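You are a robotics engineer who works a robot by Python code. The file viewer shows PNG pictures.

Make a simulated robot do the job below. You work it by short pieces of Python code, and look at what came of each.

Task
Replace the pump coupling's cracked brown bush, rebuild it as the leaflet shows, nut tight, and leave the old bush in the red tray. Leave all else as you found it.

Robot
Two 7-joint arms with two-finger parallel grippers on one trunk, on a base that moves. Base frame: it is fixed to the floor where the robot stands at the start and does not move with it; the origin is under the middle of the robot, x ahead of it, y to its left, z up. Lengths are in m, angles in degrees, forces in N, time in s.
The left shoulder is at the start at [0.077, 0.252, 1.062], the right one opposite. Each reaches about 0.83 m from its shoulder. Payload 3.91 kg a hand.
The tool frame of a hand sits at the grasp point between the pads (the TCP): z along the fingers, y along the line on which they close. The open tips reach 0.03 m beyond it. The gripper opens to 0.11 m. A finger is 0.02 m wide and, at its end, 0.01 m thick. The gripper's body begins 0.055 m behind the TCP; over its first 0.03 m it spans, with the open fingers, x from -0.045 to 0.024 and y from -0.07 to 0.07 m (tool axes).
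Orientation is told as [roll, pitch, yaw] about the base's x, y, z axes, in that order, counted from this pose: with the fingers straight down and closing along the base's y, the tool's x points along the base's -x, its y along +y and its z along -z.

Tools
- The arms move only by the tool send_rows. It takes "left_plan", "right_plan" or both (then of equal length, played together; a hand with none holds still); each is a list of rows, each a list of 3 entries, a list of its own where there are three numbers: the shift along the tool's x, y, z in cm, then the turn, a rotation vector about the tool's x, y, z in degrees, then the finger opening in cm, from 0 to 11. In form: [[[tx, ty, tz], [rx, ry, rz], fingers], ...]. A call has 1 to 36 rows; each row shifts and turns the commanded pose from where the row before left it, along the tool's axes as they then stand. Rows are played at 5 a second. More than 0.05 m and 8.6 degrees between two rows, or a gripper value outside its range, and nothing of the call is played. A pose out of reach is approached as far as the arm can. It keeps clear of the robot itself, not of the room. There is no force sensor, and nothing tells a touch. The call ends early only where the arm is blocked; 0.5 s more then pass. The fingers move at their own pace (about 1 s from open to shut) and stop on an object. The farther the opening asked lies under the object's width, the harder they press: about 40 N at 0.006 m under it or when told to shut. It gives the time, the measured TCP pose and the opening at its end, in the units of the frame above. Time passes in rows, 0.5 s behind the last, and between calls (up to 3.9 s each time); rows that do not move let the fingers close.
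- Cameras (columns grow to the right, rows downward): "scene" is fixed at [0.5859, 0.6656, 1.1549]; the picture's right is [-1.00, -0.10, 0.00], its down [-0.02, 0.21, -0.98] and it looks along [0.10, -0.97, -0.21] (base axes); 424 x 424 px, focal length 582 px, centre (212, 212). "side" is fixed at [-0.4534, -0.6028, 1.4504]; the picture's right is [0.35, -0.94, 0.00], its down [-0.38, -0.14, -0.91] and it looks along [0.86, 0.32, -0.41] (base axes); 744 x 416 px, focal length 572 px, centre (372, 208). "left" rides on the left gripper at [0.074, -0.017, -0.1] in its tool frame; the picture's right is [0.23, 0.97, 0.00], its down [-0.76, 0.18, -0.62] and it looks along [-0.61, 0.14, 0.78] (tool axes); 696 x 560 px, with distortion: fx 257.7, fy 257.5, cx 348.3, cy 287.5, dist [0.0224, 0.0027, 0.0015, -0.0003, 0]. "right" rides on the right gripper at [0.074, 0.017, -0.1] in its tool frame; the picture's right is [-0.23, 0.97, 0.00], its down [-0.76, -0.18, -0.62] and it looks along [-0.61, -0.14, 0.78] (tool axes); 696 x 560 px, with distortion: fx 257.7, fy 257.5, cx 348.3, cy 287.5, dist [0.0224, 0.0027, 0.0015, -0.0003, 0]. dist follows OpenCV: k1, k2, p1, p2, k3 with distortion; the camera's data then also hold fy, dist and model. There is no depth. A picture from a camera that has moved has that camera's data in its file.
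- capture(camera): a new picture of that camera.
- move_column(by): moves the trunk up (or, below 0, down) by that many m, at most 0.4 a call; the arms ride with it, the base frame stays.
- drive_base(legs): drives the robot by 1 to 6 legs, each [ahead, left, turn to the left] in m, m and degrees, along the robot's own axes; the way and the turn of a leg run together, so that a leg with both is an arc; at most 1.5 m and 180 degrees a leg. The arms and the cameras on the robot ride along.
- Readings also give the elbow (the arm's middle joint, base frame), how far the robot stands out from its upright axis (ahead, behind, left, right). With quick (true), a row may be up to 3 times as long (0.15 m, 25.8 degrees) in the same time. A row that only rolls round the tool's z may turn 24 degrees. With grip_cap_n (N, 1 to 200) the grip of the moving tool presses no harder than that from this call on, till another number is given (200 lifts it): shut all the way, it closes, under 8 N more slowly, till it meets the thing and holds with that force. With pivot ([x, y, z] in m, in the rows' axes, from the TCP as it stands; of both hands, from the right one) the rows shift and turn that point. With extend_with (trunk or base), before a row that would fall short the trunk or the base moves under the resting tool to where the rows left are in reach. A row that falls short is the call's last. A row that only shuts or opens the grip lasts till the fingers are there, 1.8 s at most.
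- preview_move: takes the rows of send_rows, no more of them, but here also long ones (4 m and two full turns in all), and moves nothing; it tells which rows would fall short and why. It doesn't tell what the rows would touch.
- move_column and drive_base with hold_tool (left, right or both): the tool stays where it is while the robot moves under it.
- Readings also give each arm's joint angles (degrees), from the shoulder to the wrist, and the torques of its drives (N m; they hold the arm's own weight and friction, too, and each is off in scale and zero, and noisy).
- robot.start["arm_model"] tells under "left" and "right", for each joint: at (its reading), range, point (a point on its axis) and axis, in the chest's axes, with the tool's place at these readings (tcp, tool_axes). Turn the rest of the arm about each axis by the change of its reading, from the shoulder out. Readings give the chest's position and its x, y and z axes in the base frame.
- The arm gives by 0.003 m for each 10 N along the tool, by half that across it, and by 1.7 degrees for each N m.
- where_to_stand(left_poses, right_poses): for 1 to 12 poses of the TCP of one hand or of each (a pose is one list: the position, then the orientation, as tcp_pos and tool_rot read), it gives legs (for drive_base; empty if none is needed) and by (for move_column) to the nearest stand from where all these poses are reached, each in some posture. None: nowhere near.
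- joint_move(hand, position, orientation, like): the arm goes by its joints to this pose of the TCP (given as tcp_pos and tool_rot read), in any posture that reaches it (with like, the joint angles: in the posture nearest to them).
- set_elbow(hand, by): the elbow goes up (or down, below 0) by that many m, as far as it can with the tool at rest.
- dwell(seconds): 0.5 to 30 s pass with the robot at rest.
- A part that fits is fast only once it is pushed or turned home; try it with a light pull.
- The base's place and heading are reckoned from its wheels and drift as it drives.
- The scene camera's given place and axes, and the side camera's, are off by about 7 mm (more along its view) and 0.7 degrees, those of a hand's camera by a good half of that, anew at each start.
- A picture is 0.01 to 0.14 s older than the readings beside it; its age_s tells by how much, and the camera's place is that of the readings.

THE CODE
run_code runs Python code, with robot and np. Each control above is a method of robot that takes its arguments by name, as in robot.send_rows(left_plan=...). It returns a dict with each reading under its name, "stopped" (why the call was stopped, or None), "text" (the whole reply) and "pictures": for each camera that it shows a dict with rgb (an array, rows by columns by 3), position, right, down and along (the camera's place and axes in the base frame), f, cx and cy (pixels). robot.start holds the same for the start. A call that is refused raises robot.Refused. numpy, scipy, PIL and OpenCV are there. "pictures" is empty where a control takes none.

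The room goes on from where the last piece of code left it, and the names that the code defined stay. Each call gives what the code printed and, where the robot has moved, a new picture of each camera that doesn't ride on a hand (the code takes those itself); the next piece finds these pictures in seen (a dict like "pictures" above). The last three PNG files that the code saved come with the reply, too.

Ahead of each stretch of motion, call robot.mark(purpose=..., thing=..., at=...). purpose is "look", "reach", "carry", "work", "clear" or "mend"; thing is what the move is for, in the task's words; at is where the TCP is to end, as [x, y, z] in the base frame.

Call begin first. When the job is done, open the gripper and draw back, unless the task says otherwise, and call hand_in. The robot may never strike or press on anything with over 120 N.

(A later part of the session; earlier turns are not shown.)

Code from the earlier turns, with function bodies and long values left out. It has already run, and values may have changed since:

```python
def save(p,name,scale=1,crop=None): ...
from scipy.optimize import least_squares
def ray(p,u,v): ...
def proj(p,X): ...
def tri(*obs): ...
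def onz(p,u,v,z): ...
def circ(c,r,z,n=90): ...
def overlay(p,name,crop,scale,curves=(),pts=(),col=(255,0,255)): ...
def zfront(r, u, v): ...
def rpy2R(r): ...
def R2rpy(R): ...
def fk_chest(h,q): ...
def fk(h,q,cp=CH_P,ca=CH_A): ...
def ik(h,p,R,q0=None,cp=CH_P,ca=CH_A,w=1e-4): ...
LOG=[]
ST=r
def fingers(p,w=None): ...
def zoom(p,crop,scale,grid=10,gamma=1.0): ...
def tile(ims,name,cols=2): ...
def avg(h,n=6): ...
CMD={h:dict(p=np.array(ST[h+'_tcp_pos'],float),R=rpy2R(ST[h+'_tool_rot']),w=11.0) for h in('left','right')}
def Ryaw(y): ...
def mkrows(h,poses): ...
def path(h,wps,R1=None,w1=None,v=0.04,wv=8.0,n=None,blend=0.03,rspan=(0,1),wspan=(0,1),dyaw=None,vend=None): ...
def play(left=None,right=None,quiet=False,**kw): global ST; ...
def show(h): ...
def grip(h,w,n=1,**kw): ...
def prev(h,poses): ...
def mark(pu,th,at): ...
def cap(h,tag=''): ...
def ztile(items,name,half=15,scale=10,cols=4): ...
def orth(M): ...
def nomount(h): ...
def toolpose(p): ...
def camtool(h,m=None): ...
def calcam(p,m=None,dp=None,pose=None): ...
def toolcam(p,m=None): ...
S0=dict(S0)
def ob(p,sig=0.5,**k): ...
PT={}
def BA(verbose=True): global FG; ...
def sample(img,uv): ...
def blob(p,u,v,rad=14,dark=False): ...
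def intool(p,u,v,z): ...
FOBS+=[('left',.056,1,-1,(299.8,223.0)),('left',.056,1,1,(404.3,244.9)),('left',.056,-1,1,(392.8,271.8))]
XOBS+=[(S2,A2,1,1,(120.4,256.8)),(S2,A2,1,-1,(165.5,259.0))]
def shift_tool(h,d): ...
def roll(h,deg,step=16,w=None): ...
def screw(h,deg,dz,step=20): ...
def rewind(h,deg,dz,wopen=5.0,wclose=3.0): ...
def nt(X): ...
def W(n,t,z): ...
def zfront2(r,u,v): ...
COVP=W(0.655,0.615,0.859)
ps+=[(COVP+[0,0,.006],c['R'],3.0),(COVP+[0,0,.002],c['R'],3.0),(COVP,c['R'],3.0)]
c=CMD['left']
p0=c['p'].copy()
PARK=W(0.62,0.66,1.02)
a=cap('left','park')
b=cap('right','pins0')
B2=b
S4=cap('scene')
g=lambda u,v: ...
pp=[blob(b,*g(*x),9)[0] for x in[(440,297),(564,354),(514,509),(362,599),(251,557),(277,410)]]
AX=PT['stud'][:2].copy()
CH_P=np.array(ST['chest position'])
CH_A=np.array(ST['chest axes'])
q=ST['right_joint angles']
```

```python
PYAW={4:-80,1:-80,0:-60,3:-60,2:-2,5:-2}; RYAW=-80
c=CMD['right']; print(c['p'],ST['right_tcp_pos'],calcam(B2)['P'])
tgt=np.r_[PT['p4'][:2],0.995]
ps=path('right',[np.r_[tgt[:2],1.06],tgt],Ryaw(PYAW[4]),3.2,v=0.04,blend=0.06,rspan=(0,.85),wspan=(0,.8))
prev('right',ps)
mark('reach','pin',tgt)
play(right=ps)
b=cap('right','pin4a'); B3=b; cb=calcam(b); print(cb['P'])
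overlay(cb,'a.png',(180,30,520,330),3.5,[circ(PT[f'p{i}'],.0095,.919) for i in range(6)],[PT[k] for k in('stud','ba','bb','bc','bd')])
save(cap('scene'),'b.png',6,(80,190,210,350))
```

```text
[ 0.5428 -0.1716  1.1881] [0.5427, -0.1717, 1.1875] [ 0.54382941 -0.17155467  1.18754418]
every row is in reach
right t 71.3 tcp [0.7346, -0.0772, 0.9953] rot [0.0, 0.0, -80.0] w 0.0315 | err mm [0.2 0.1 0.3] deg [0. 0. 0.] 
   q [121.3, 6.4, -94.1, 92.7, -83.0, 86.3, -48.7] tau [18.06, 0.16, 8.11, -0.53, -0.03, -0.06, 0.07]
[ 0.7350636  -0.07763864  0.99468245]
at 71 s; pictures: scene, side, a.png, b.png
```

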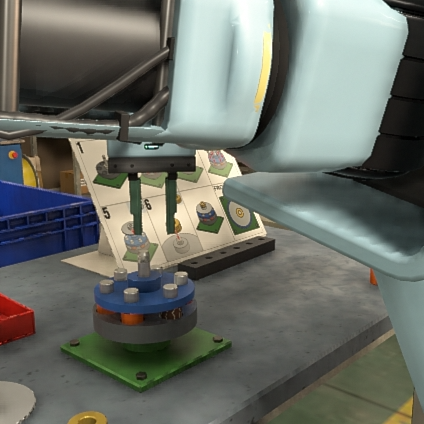

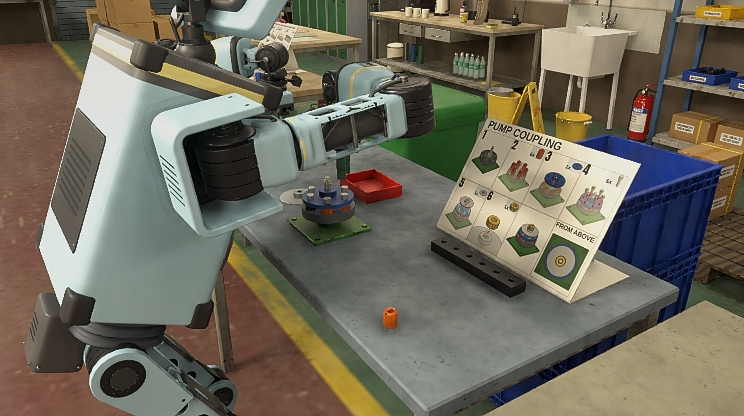

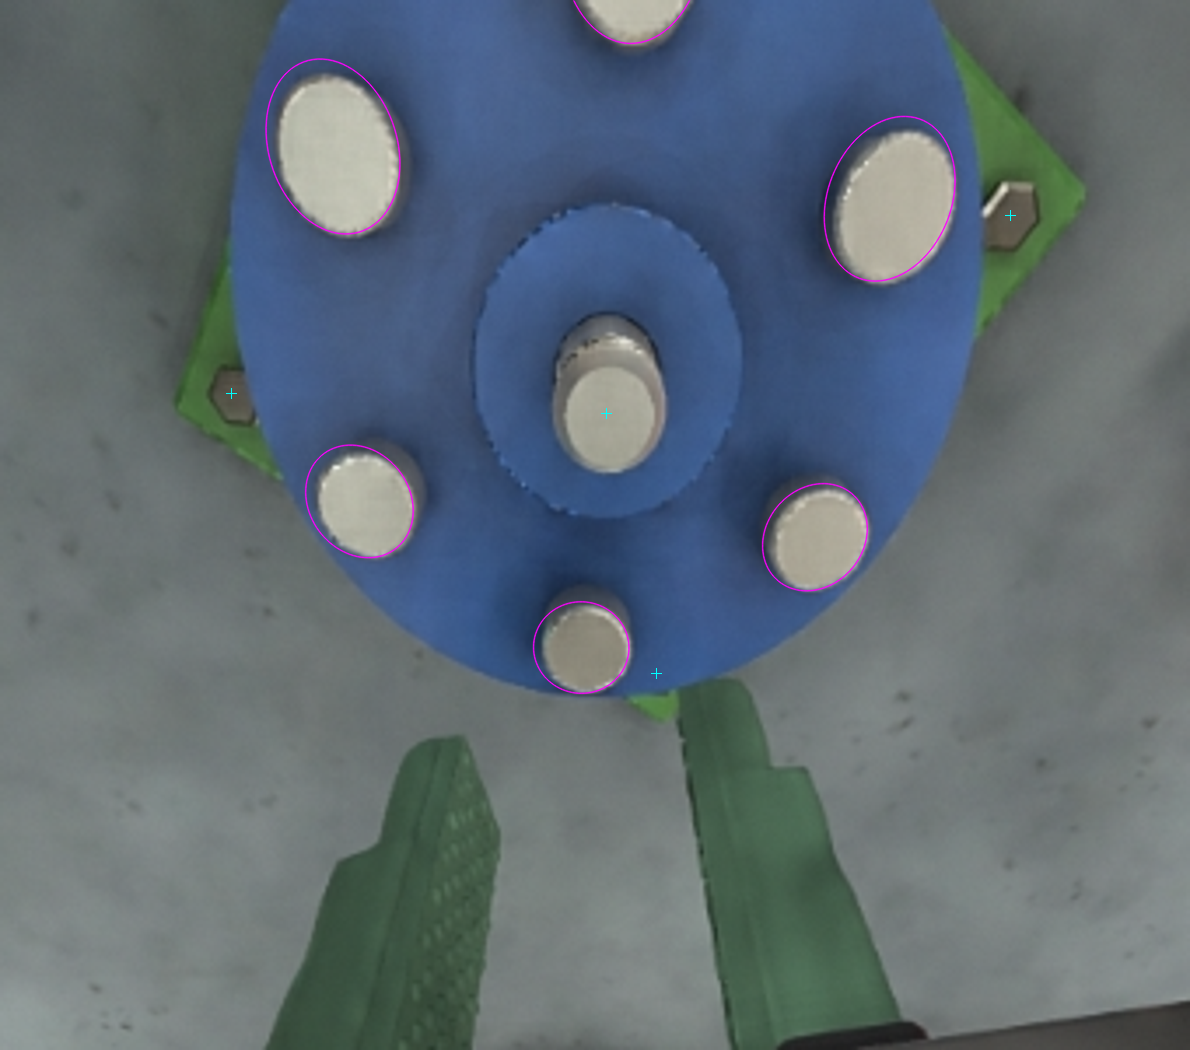

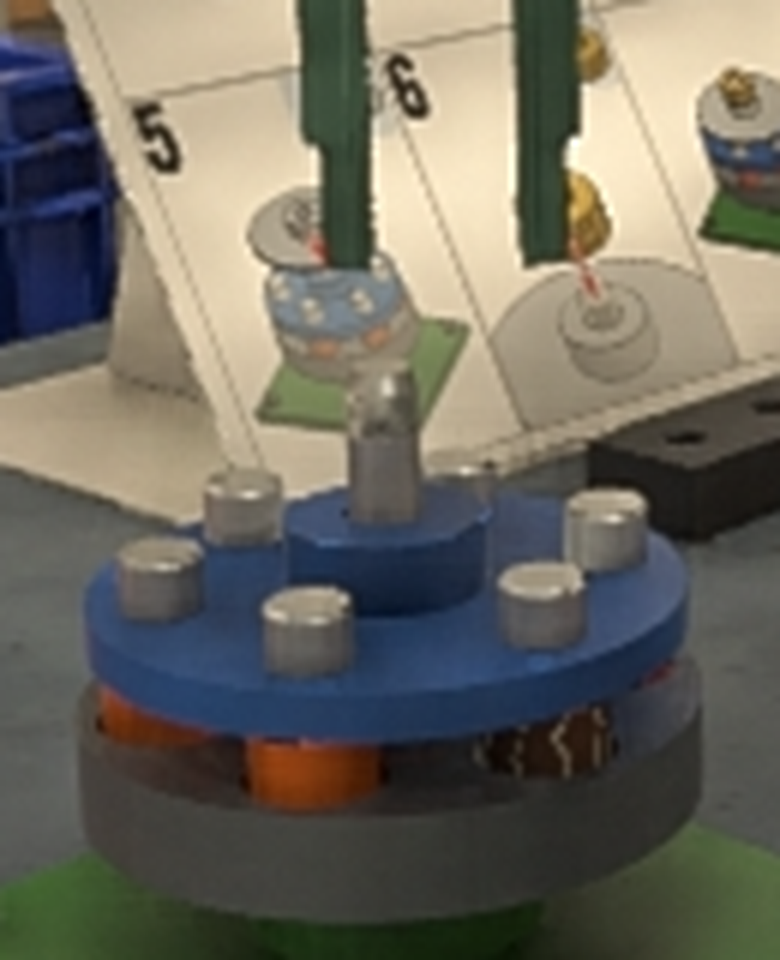

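```python
from scipy.ndimage import map_coordinates, gaussian_filter1d
def fitcirc(cam,c,z,r,ch=(1,0,0),sign=-1,win=0.002,arc=(0,360),fixr=False,it=3,n=72,ret=False):
    """circle on the plane z (in the camera's frame of reference); sign -1: bright inside"""
    img=cam['rgb'].astype(float)@np.array(ch,float); c=np.array(c[:2],float); r0=r
    a=np.radians(np.linspace(arc[0],arc[1],n,endpoint=False)); U=np.stack([np.cos(a),np.sin(a)],1)
    for k in range(it):
        w=win if k==0 else max(win*0.6,0.001); s=np.linspace(-w,w,41)
        X=c+U[:,None,:]*(r+s)[None,:,None]; uv=proj(cam,np.c_[X.reshape(-1,2),np.full(X.size//2,z)])
        I=map_coordinates(img,[uv[:,1]-.5,uv[:,0]-.5],order=3,mode='nearest').reshape(n,-1)
        G=gaussian_filter1d(I,1.5,axis=1,order=1,mode='nearest'); G=G*sign if sign else np.abs(G)
        j=G.argmax(1); gm=G.max(1); ok=(j>0)&(j<40)&(gm>0.3*np.median(gm))
        E=X[np.arange(n),j][ok]
        f=lambda x:(np.linalg.norm(E-x[:2],axis=1)-(r0 if fixr else x[2]))*1e3
        so=least_squares(f,np.r_[c,r],loss='cauchy',f_scale=0.2,x_scale=1e-3); c=so.x[:2]; r=r0 if fixr else so.x[2]
    res=f(so.x); out=(np.r_[c,z],r,float(np.mean(np.abs(res)<0.35))*ok.mean())
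    return out+(E,) if ret else out
def addpins(p,ids,stud=True):
    cb=calcam(p)
    for k in [f'p{i}' for i in ids]+(['stud'] if stud else []):
        X,r,q=fitcirc(cb,PT[k],PT[k][2],.0086 if k!='stud' else .0058,win=.002 if k!='stud' else .0012)
        print(k,((X-PT[k])*1e3).round(2),round(r*1e3,2),round(q,2))
        if q>0.55: ob(p,0.35,**{k:proj(cb,X)[0]})
addpins(B3,[0,2,3,4,5])
ob(B3,0.6,bc=(180+1014/3.5,30+219/3.5))
FOBS+=[('right',.0317,1,-1,(180+464/3.5,30+736/3.5)),('right',.0317,-1,-1,(180+500/3.5,30+832/3.5)),('right',.0317,1,1,(180+677/3.5,30+688/3.5))]
S5=LOG[-1]
XOBS+=[(S0,B3,1,1,(80+371/6,190+269/6)),(S0,B3,1,-1,(80+524/6,190+267/6))]
BA()
```

```text
p0 [ 0.56 -1.23  0.  ] 8.63 0.86
p2 [ 0.9 -1.1  0. ] 8.82 0.78
p3 [ 0.98 -0.6   0.  ] 8.89 0.86
p4 [ 1.11 -0.71  0.  ] 8.9 0.83
p5 [ 1.46 -0.83  0.  ] 8.55 0.9
stud [ 0.59 -1.13  0.  ] 6.31 0.76
rms [np.float64(0.38), np.float64(0.65), np.float64(0.84)] FG [-0.33  1.13 -0.11]
left [-1.6  0.3  2.3] [ 0.16 -0.15  0.35] +- [0.4 0.3 0.6]
right [-3.5  0.6  3.5] [-0.02  0.06  0.15] +- [0.4 0.3 0.7]
scene [7.2 1.3 2.6] [ 0.01 -0.65 -0.84] +- [2.1 2.5 2.5]
side [-5.5  3.4  2. ] [ 0.09 -0.3   0.45] +- [6.  6.8 5.2]
ba [ 0.6489 -0.042   0.8336] [0.4 0.4 1. ]
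bb [0.7288 0.0629 0.8339] [0.4 0.4 1. ]
bc [ 0.8342 -0.0176  0.8344] [0.6 0.5 1.2]
bd [ 0.7545 -0.1232  0.8309] [2.7 1.8 8.6]
bush [ 0.3917 -0.3146  0.8494] [1.1 1.4 1.8]
cb [0.7267 0.0821 0.8275] [0.5 0.5 1.2]
p0 [ 7.032e-01 -5.000e-04  9.184e-01] [0.4 0.3 0.8]
p1 [0.7475 0.0178 0.9186] [0.5 0.5 0.8]
p2 [ 0.7853 -0.0111  0.919 ] [0.4 0.4 0.8]
p3 [ 0.7792 -0.0589  0.9183] [0.4 0.4 0.9]
p4 [ 0.7349 -0.0776  0.9179] [0.4 0.4 0.9]
p5 [ 0.6969 -0.0481  0.9185] [0.4 0.4 0.8]
r0 [ 0.7147 -0.3354  0.8438] [1.  1.3 1.6]
r1 [ 0.691  -0.3701  0.8435] [1.  1.4 1.7]
r2 [ 0.6664 -0.4042  0.8436] [1.  1.6 1.8]
r3 [ 0.6421 -0.4389  0.844 ] [1.  1.7 1.9]
r4 [ 0.6186 -0.4733  0.8436] [1.2 1.9 2. ]
r5 [ 0.593  -0.5075  0.8437] [1.5 2.1 2.2]
stud [ 0.7412 -0.0299  0.9547] [0.3 0.3 0.7]
at 71 s; pictures: none, as the robot has not moved
```

```python
ZPIN=0.9185; ZG=0.9395
cb=calcam(B3); off=cb['P']-CMD['right']['p']; print(off*1e3)
tgt=np.r_[PT['p4'][:2]-off[:2],ZG]
mark('reach','pin',tgt)
play(right=path('right',[tgt],v=0.02))
b=cap('right','pin4b'); B4=b; cb=calcam(b); print(cb['P'])
addpins(b,[0,2,3,4,5])
X,r_,q_=fitcirc(cb,PT['p4'],ZPIN,.0088); print('in tool',cb['R'].T@(X-cb['P'])*1e3)
overlay(cb,'a.png',(180,30,520,330),3.5,[circ(PT[f'p{i}'],.0088,ZPIN) for i in range(6)],[PT[k] for k in('stud','ba','bb','bc','bd')])
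save(cap('scene'),'b.png',6,(80,190,210,350))
```

```text
[ 0.2562601   0.45077124 -0.07334786]
right t 72.5 tcp [0.7358, -0.0788, 0.9375] rot [-0.1, 0.0, -80.0] w 0.0315 | err mm [ 1.2 -0.7 -2. ] deg [-0.   0.1  0. ] 
   q [116.2, 5.8, -98.0, 92.2, -88.2, 82.1, -48.5] tau [17.6, -0.04, 7.7, -0.31, -0.02, -0.14, -0.02]
[ 0.73581625 -0.07797003  0.93807026]
p0 [-0.06 -0.93  0.  ] 8.75 0.78
p2 [ 0.64 -0.84  0.  ] 8.39 0.74
p3 [ 0.03 -0.95  0.  ] 8.94 0.97
p4 [ 0.05 -1.02  0.  ] 9.05 0.74
p5 [ 0.12 -0.96  0.  ] 8.72 0.86
stud [ 0.28 -0.54  0.  ] 6.28 0.57
in tool [-0.15883229 -0.88833513 19.57140738]
at 72 s; pictures: scene, side, a.png, b.png
```

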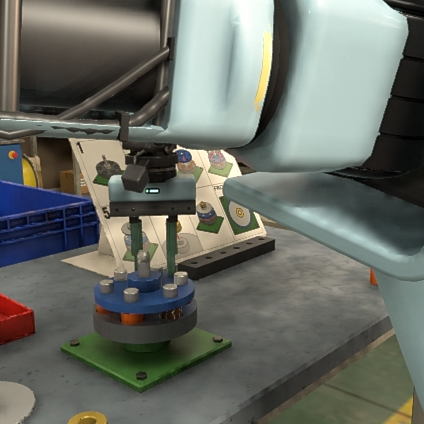

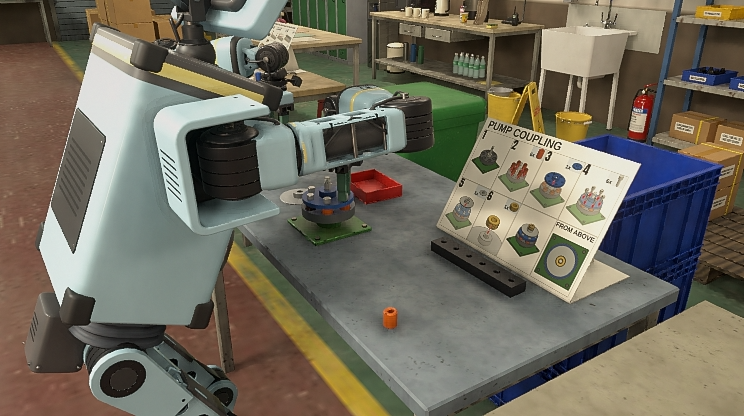

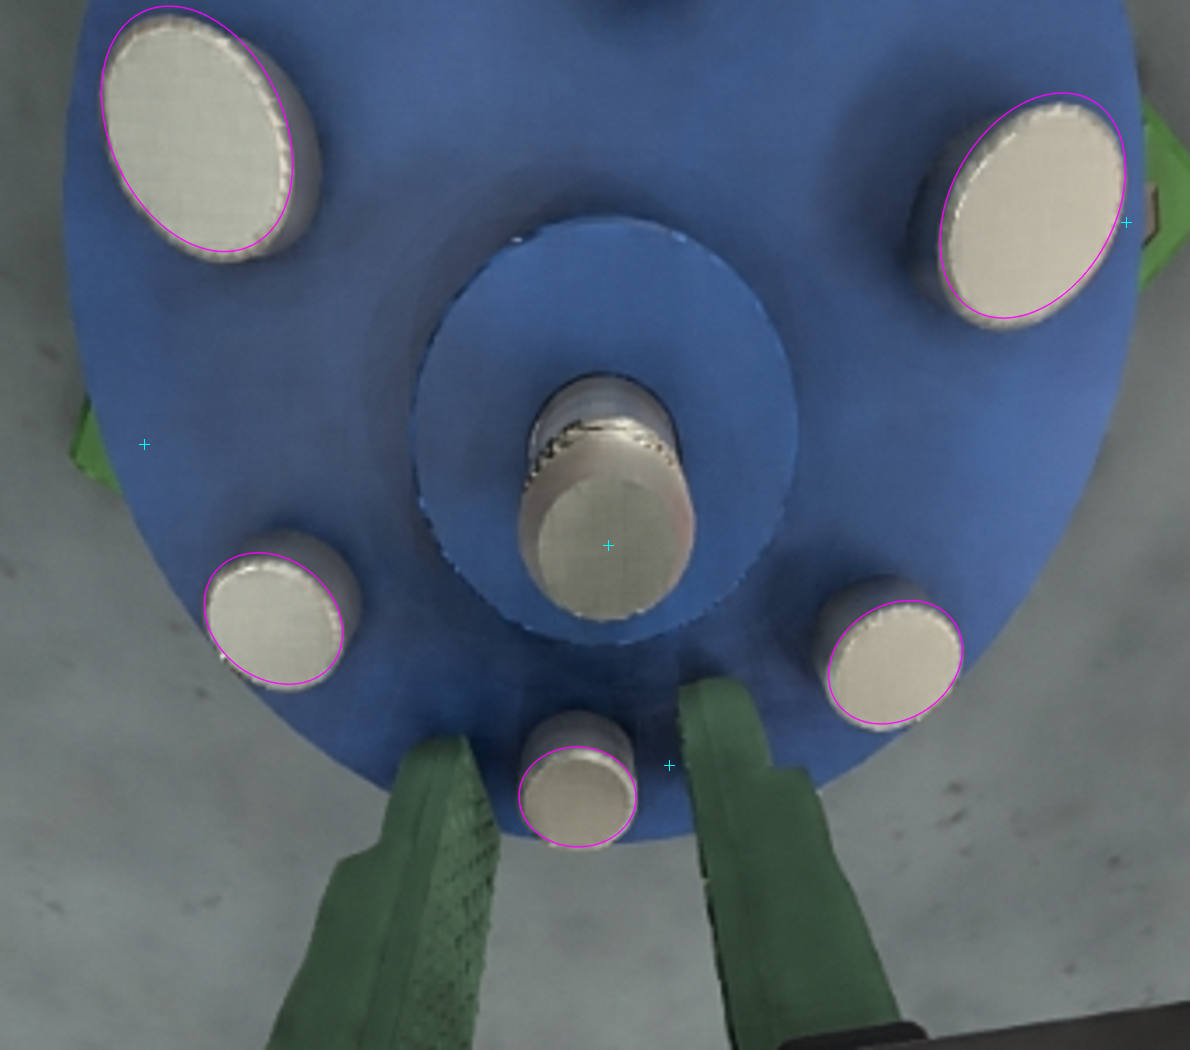

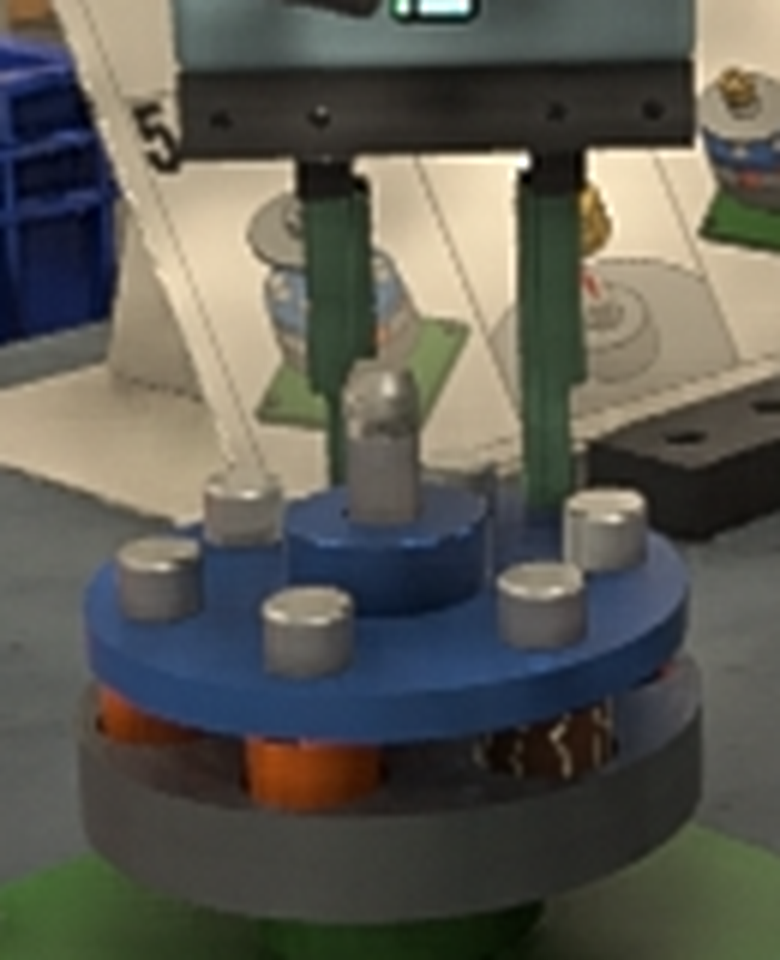

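```python
c=CMD['right']; tgt=shift_tool('right',[0,-0.8,0]); PG={4:tgt.copy()}
mark('work','pin',tgt+[0,0,.06])
play(right=[(tgt,c['R'],2.4),(tgt,c['R'],1.0)])
b=cap('right','pin4c'); B5=b; cb=calcam(b); print(cb['P'])
print(fitcirc(toolcam(b),[0,0],.0198,.0088))
play(right=[(tgt+[0,0,z],c['R'],1.0) for z in(.003,.008,.015)])
b=cap('right','pin4d'); cb=calcam(b); print(cb['P'])
print(fitcirc(toolcam(b),[0,0],.0198,.0088))
tile([zoom(x,(280,180,420,310),4) for x in (B5,b)],'a.png'); save(cap('scene'),'b.png',6,(80,190,210,350))
```

```text
right t 73.4 tcp [0.7349, -0.0784, 0.9391] rot [-0.1, 0.0, -80.0] w 0.0167 | err mm [ 1.1 -0.2 -0.4] deg [-0.   0.1  0. ] 
   q [116.3, 6.1, -98.0, 92.5, -88.2, 82.1, -48.5] tau [17.97, -0.8, 7.9, -0.7, 0.01, -0.08, 0.01]
[ 0.73529085 -0.07825744  0.93854563]
(array([0.00088451, 0.00014106, 0.0198    ]), np.float64(0.009015503775865144), np.float64(0.5416666666666666))
right t 74.5 tcp [0.7352, -0.0785, 0.9558] rot [-0.1, 0.0, -80.0] w 0.0167 | err mm [ 1.4 -0.3  1.3] deg [-0.   0.1  0. ] 
   q [117.5, 6.2, -96.8, 92.8, -86.9, 83.5, -48.4] tau [18.66, -0.96, 8.16, -0.48, 0.07, -0.12, 0.01]
[ 0.73478336 -0.07812826  0.9546137 ]
(array([ 0.00011926, -0.00011992,  0.0198    ]), np.float64(0.008379812920538004), np.float64(0.611111111111111))
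at 74 s; pictures: scene, side, a.png, b.png
```

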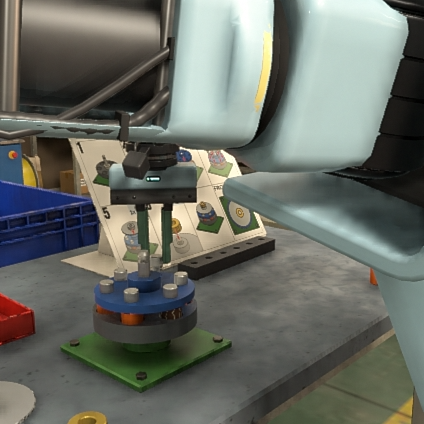

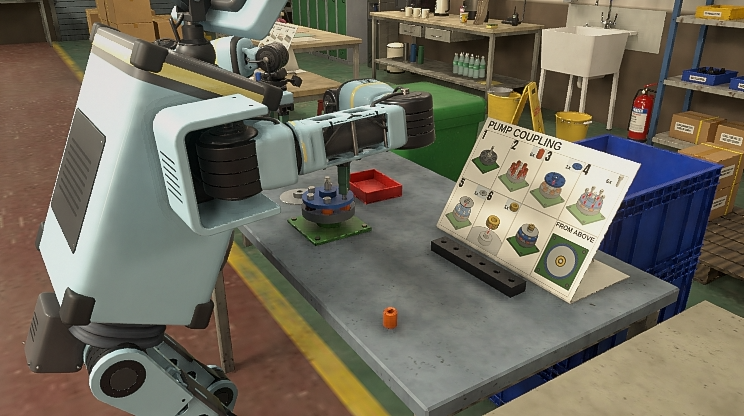

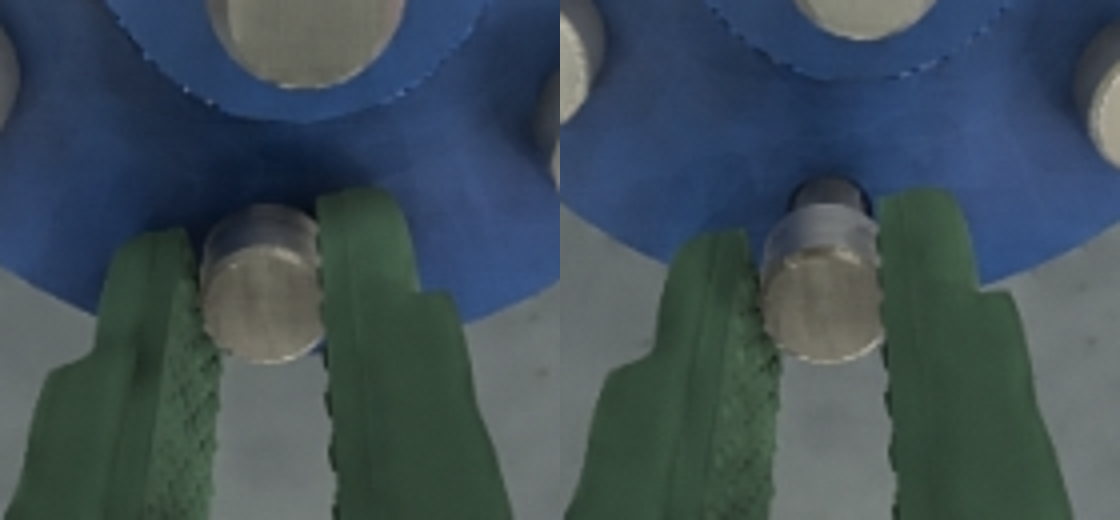

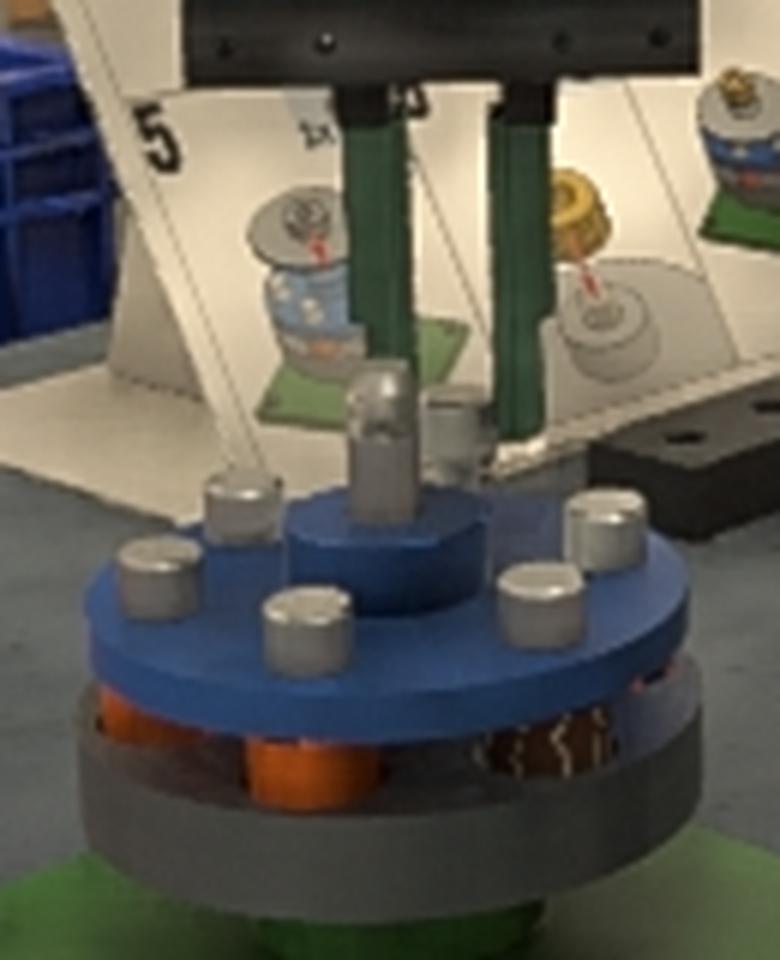

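```python
c=CMD['right']
mark('carry','pin',PG[4]+[0,0,.07])
play(right=path('right',[PG[4]+[0,0,.07]],v=0.02))
b=cap('right','pin4e'); B6=b; cb=calcam(b); print(cb['P'])
save(b,'a.png',6,(280,150,420,310)); S6=cap('scene'); save(S6,'b.png',9,(110,190,210,300))
a=cap('left','pin4e'); save(a,'c.png',4,(496,180,696,400))
```

```text
right t 75.6 tcp [0.7351, -0.0774, 1.0095] rot [0.0, 0.0, -80.0] w 0.0167 | err mm [1.3 0.8 0. ] deg [0. 0. 0.] 
   q [121.9, 6.4, -92.6, 92.2, -82.3, 88.0, -49.1] tau [18.51, -0.28, 8.23, -1.24, 0.05, 0.0, 0.05]
[ 0.73537966 -0.07747242  1.00871953]
at 76 s; pictures: scene, side, a.png, b.png, c.png
```

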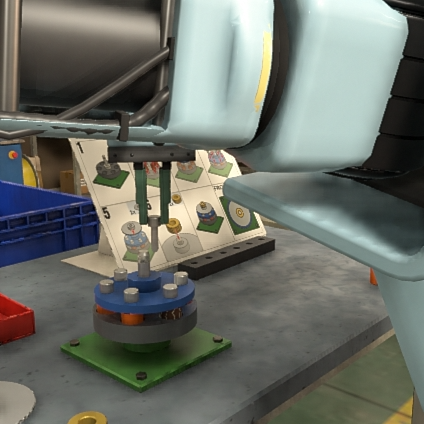

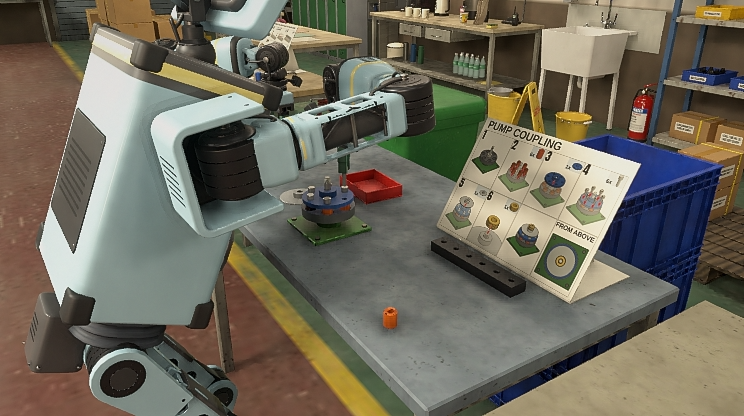

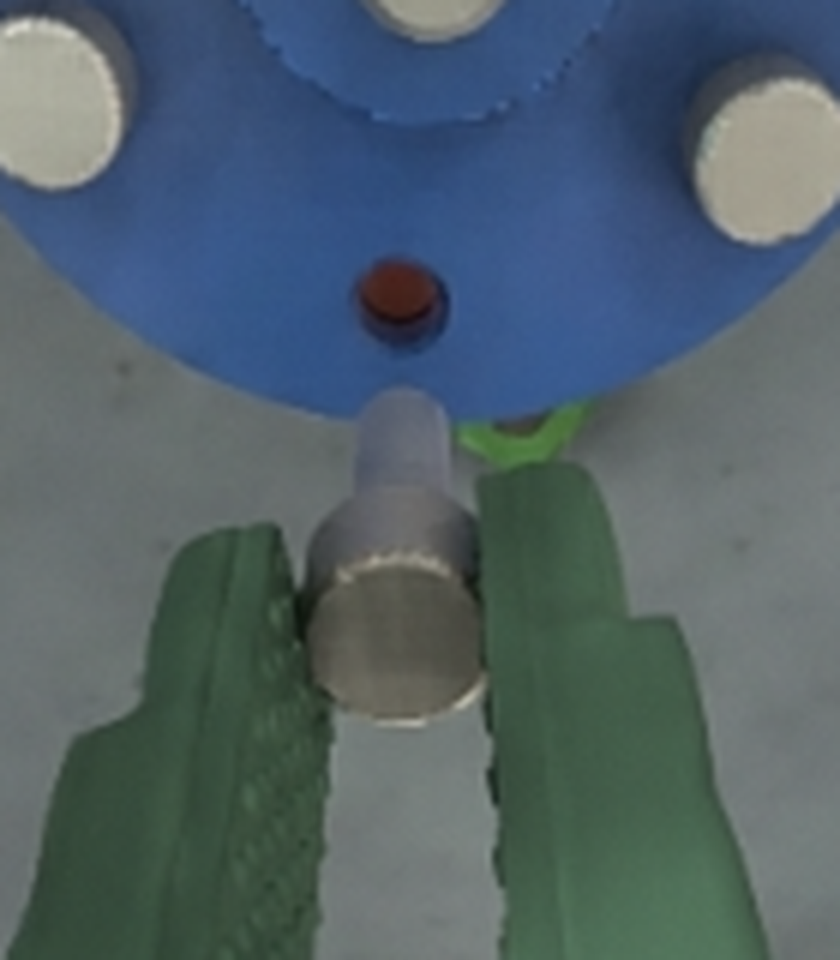

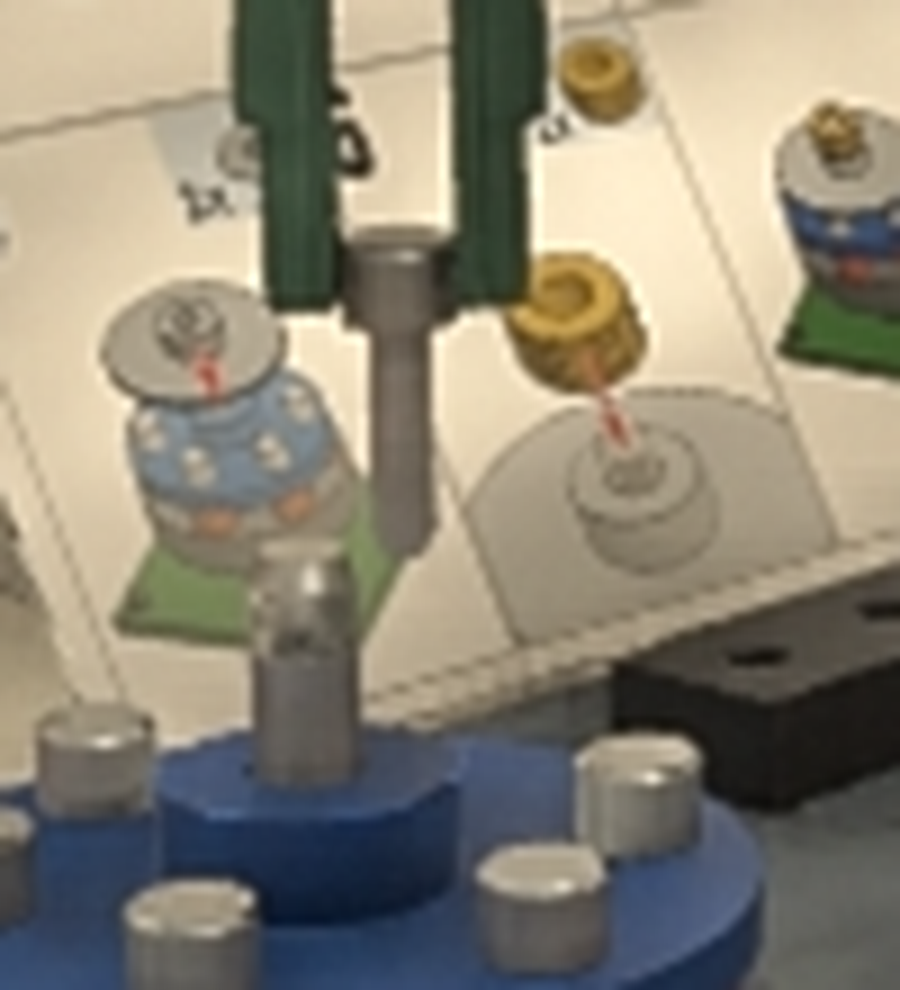

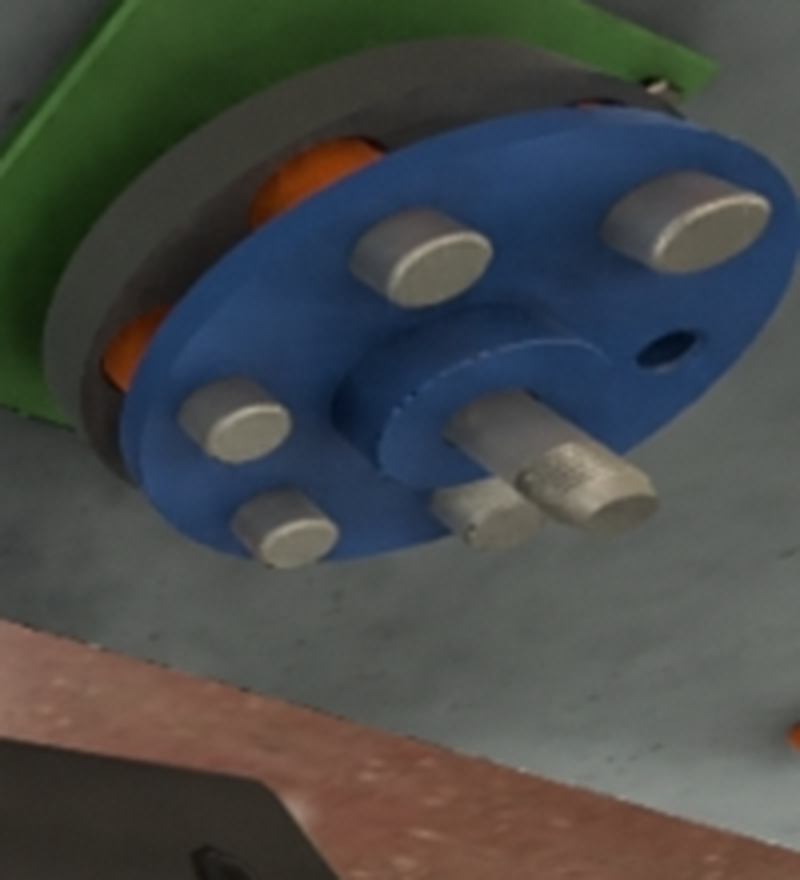

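```python
cs=calcam(S0)
def zat(cam,u,v,xy):
    o,d=ray(cam,u,v); t=((np.array(xy[:2])-o[:2])@d[:2])/(d[:2]@d[:2]); return (o+t*d).round(4)
print(zat(cs,110+398/9,190+238/9,cb['P']),zat(cs,110+404/9,190+553/9,cb['P']))
c=CMD['right']
tgt=np.r_[PT['r5'][:2]-[.0008,0],0.925]
ps=path('right',[np.r_[tgt[:2],0.985],tgt],Ryaw(RYAW),v=0.042,blend=0.055)
prev('right',ps)
mark('carry','pin',tgt)
play(right=ps)
b=cap('right','rack5'); B7=b; cb=calcam(b); print(cb['P'])
overlay(cb,'a.png',(250,20,600,330),3.5,[circ(PT[f'r{i}'],.006,PT[f'r{i}'][2]) for i in range(6)])
```

```text
[ 0.7351 -0.0775  0.9881] [ 0.7357 -0.0774  0.9399]
every row is in reach
right t 78.8 tcp [0.5924, -0.5077, 0.924] rot [-0.1, 0.0, -79.9] w 0.0167 | err mm [ 0.2 -0.2 -1. ] deg [-0.   0.1  0.1] 
   q [113.2, 52.5, -97.7, 78.8, -88.8, 81.8, -108.3] tau [17.86, -0.96, 7.66, -0.18, 0.0, -0.1, 0.06]
[ 0.59265197 -0.50791435  0.9229024 ]
at 79 s; pictures: scene, side, a.png
```

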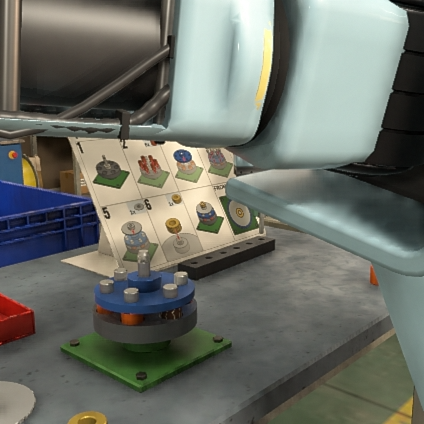

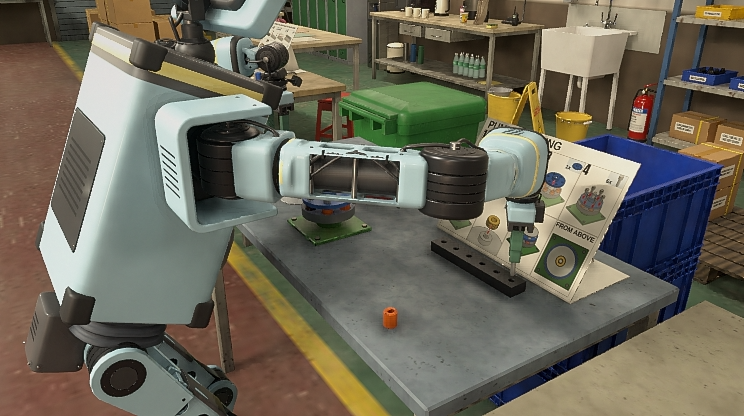

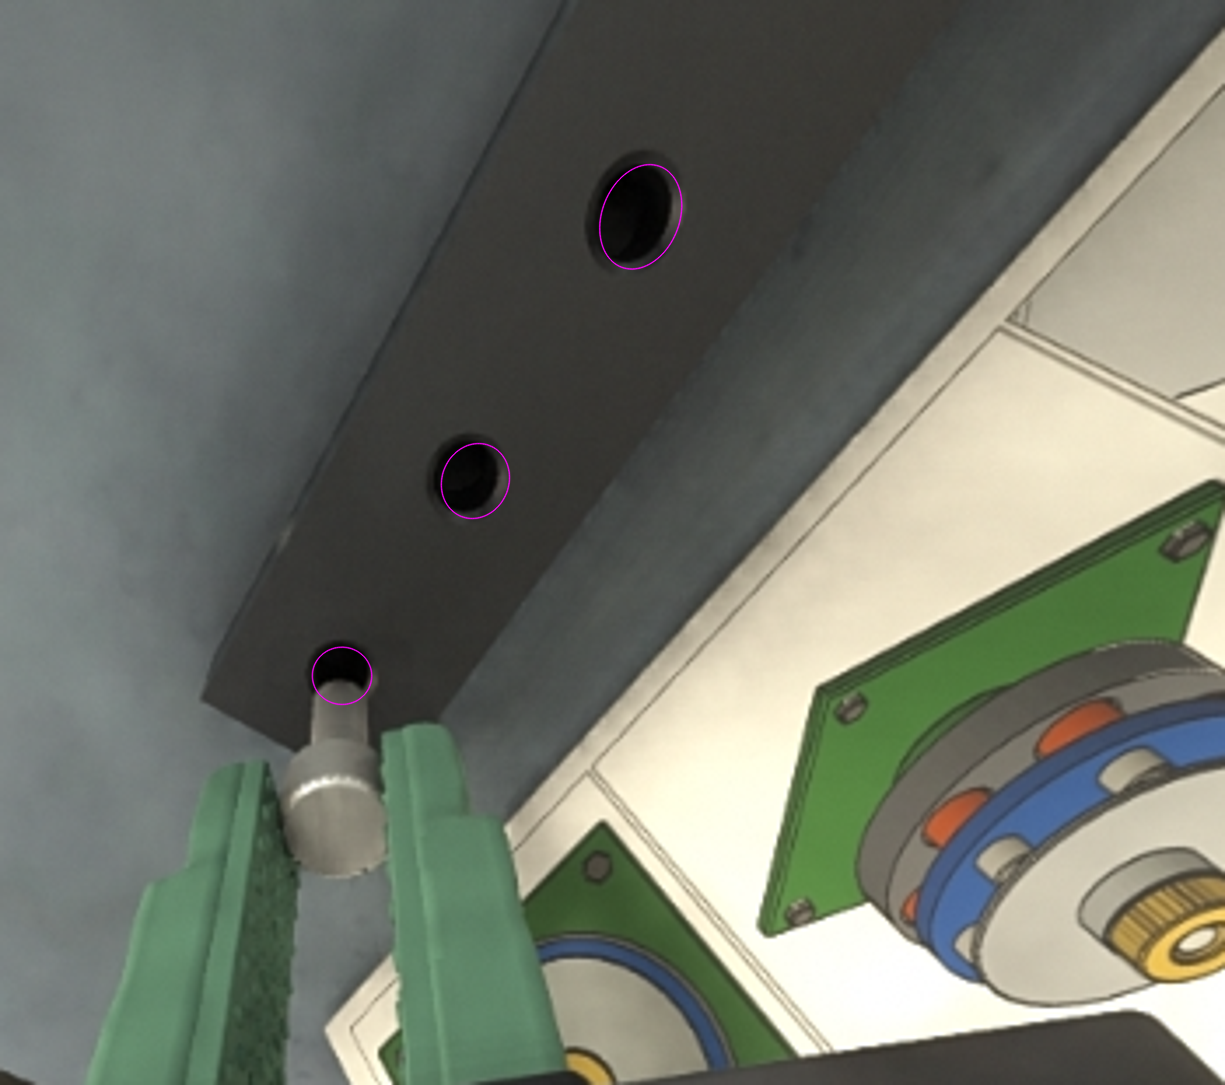

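```python
for i in(3,4,5):
    print(i,fitcirc(cb,PT[f'r{i}'],PT[f'r{i}'][2],.0055,ch=(1,1,1),sign=1,win=.0015,arc=(0,360) if i<5 else (10,190)))
ob(B7,0.5,r3=(250+635/3.5,20+211/3.5),r4=(250+470/3.5,20+477/3.5)); ob(B7,0.7,r5=(250+342/3.5,20+672.5/3.5))
addpins(B6,[0,2,3,5])
BA()
cb=calcam(B7); print('hole in tool',cb['R'].T@(PT['r5']-cb['P'])*1e3)
def pinmodel(x=0,y=0,z0=.0205,tx=None,ty=None):
    tx=x if tx is None else tx; ty=y if ty is None else ty
    f=lambda s:[x+(tx-x)*s/.048,y+(ty-y)*s/.048]
    return [circ(f(0),.0085,z0),circ(f(.012),.0095,z0+.012),circ(f(.044),.00475,z0+.044),circ(f(.048),.003,z0+.048)]
overlay(toolcam(B6),'a.png',(315,195,385,285),10,pinmodel())
overlay(toolcam(B7),'b.png',(315,195,385,285),10,pinmodel())
```

```text
3 (array([ 0.64090462, -0.43846391,  0.84403122]), np.float64(0.005647073563543262), np.float64(0.9583333333333334))
4 (array([ 0.61704935, -0.47261217,  0.84361172]), np.float64(0.005665283501657589), np.float64(1.0))
5 (array([ 0.59234288, -0.50666211,  0.8437023 ]), np.float64(0.006263106230040992), np.float64(0.9444444444444444))
p0 [-0.07  0.72  0.  ] 8.61 0.85
p2 [0.07 0.36 0.  ] 8.9 0.81
p3 [0.01 0.31 0.  ] 8.93 0.97
p5 [-0.    0.52  0.  ] 8.72 0.94
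stud [0.3  0.31 0.  ] 6.54 0.68
rms [np.float64(0.47), np.float64(0.64), np.float64(0.81)] FG [-0.32  1.11 -0.12]
left [-1.5  0.3  2.3] [ 0.16 -0.17  0.39] +- [0.4 0.3 0.6]
right [-3.5  0.5  3.6] [-0.04  0.06  0.18] +- [0.4 0.3 0.6]
scene [8.1 0.8 2.5] [ 0.   -0.64 -0.9 ] +- [1.7 2.3 2.1]
side [-4.2  5.4  1.6] [ 0.06 -0.29  0.41] +- [4.5 6.1 5. ]
ba [ 0.649  -0.0419  0.8337] [0.4 0.4 0.9]
bb [0.7289 0.0628 0.8341] [0.4 0.4 0.9]
bc [ 0.8342 -0.0177  0.8347] [0.5 0.4 1.1]
bd [ 0.7544 -0.1232  0.831 ] [2.7 1.8 8.5]
bush [ 0.3918 -0.3141  0.8497] [0.8 1.1 1.4]
cb [0.7268 0.082  0.8278] [0.5 0.5 1.2]
p0 [ 7.032e-01 -7.000e-04  9.187e-01] [0.3 0.3 0.8]
p1 [0.7476 0.0176 0.9187] [0.5 0.5 0.8]
p2 [ 0.7854 -0.0113  0.9194] [0.3 0.3 0.8]
p3 [ 0.7791 -0.0591  0.9184] [0.3 0.4 0.8]
p4 [ 0.7348 -0.0777  0.9182] [0.3 0.4 0.8]
p5 [ 0.697  -0.0482  0.9188] [0.3 0.3 0.7]
r0 [ 0.7144 -0.3351  0.8441] [0.8 1.  1.3]
r1 [ 0.6906 -0.3697  0.8438] [0.8 1.  1.4]
r2 [ 0.666  -0.4038  0.8439] [0.8 1.1 1.4]
r3 [ 0.6414 -0.4382  0.8444] [0.6 0.6 1.3]
r4 [ 0.618  -0.4726  0.844 ] [0.6 0.7 1.6]
r5 [ 0.5932 -0.5068  0.8439] [0.7 1.  1.6]
stud [ 0.7412 -0.0299  0.9546] [0.2 0.3 0.7]
hole in tool [ 1.06074418  0.611549   79.06188135]
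at 79 s; pictures: a.png, b.png
```

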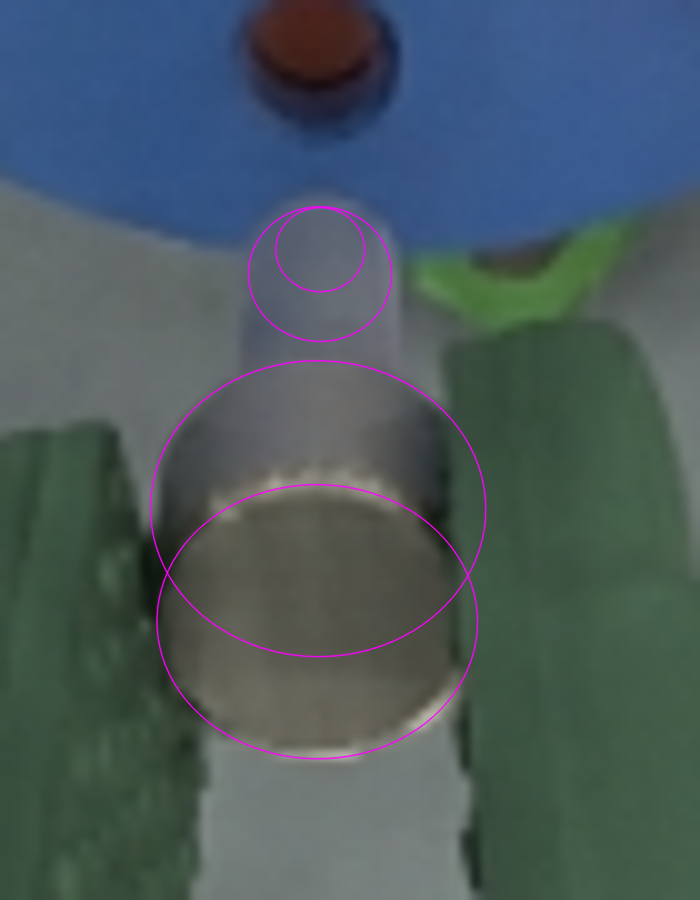

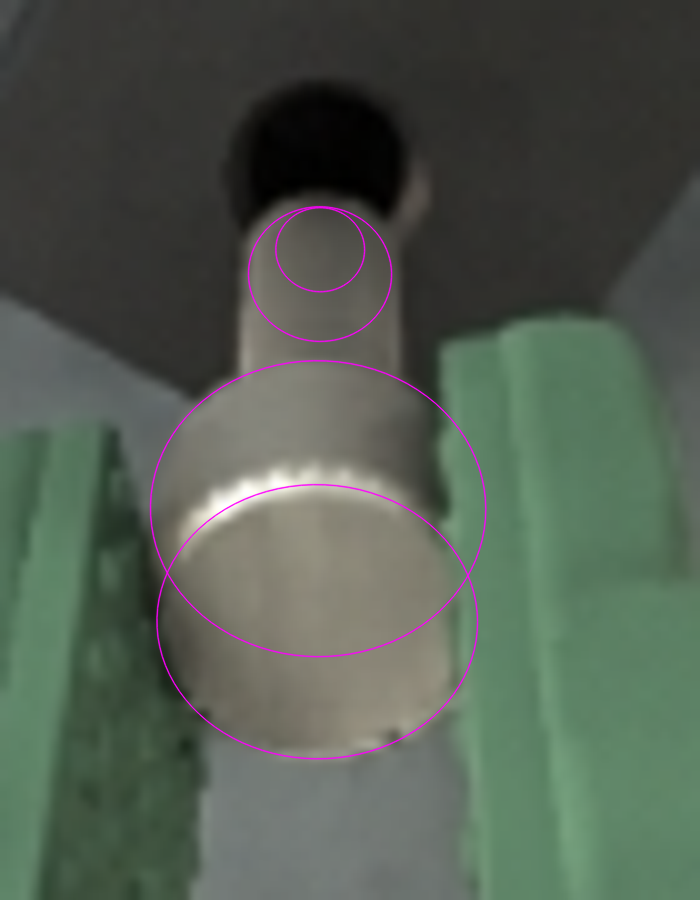

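```python
c=CMD['right']; p=shift_tool('right',[0.4,0.4,0]); RG={}
ps=[(np.r_[p[:2],z],c['R'],1.0) for z in(.920,.915,.911,.906,.900,.896,.895)]
mark('carry','pin',ps[-1][0])
play(right=ps)
b=cap('right','rack5b'); B8=b; cb=calcam(b); print(cb['P'])
overlay(toolcam(b),'a.png',(315,195,385,285),10,pinmodel()); save(cap('side'),'b.png',8,(470,220,560,310))
```

```text
right t 80.5 tcp [0.5922, -0.5063, 0.8948] rot [0.0, -0.1, -80.0] w 0.0167 | err mm [-0.3  0.8 -0.2] deg [-0.1 -0.   0. ] 
   q [110.2, 52.0, -98.1, 78.0, -90.0, 78.6, -108.4] tau [17.64, 0.26, 7.53, 0.01, 0.07, 0.04, 0.05]
[ 0.59238659 -0.50700184  0.89417754]
at 81 s; pictures: scene, side, a.png, b.png
```

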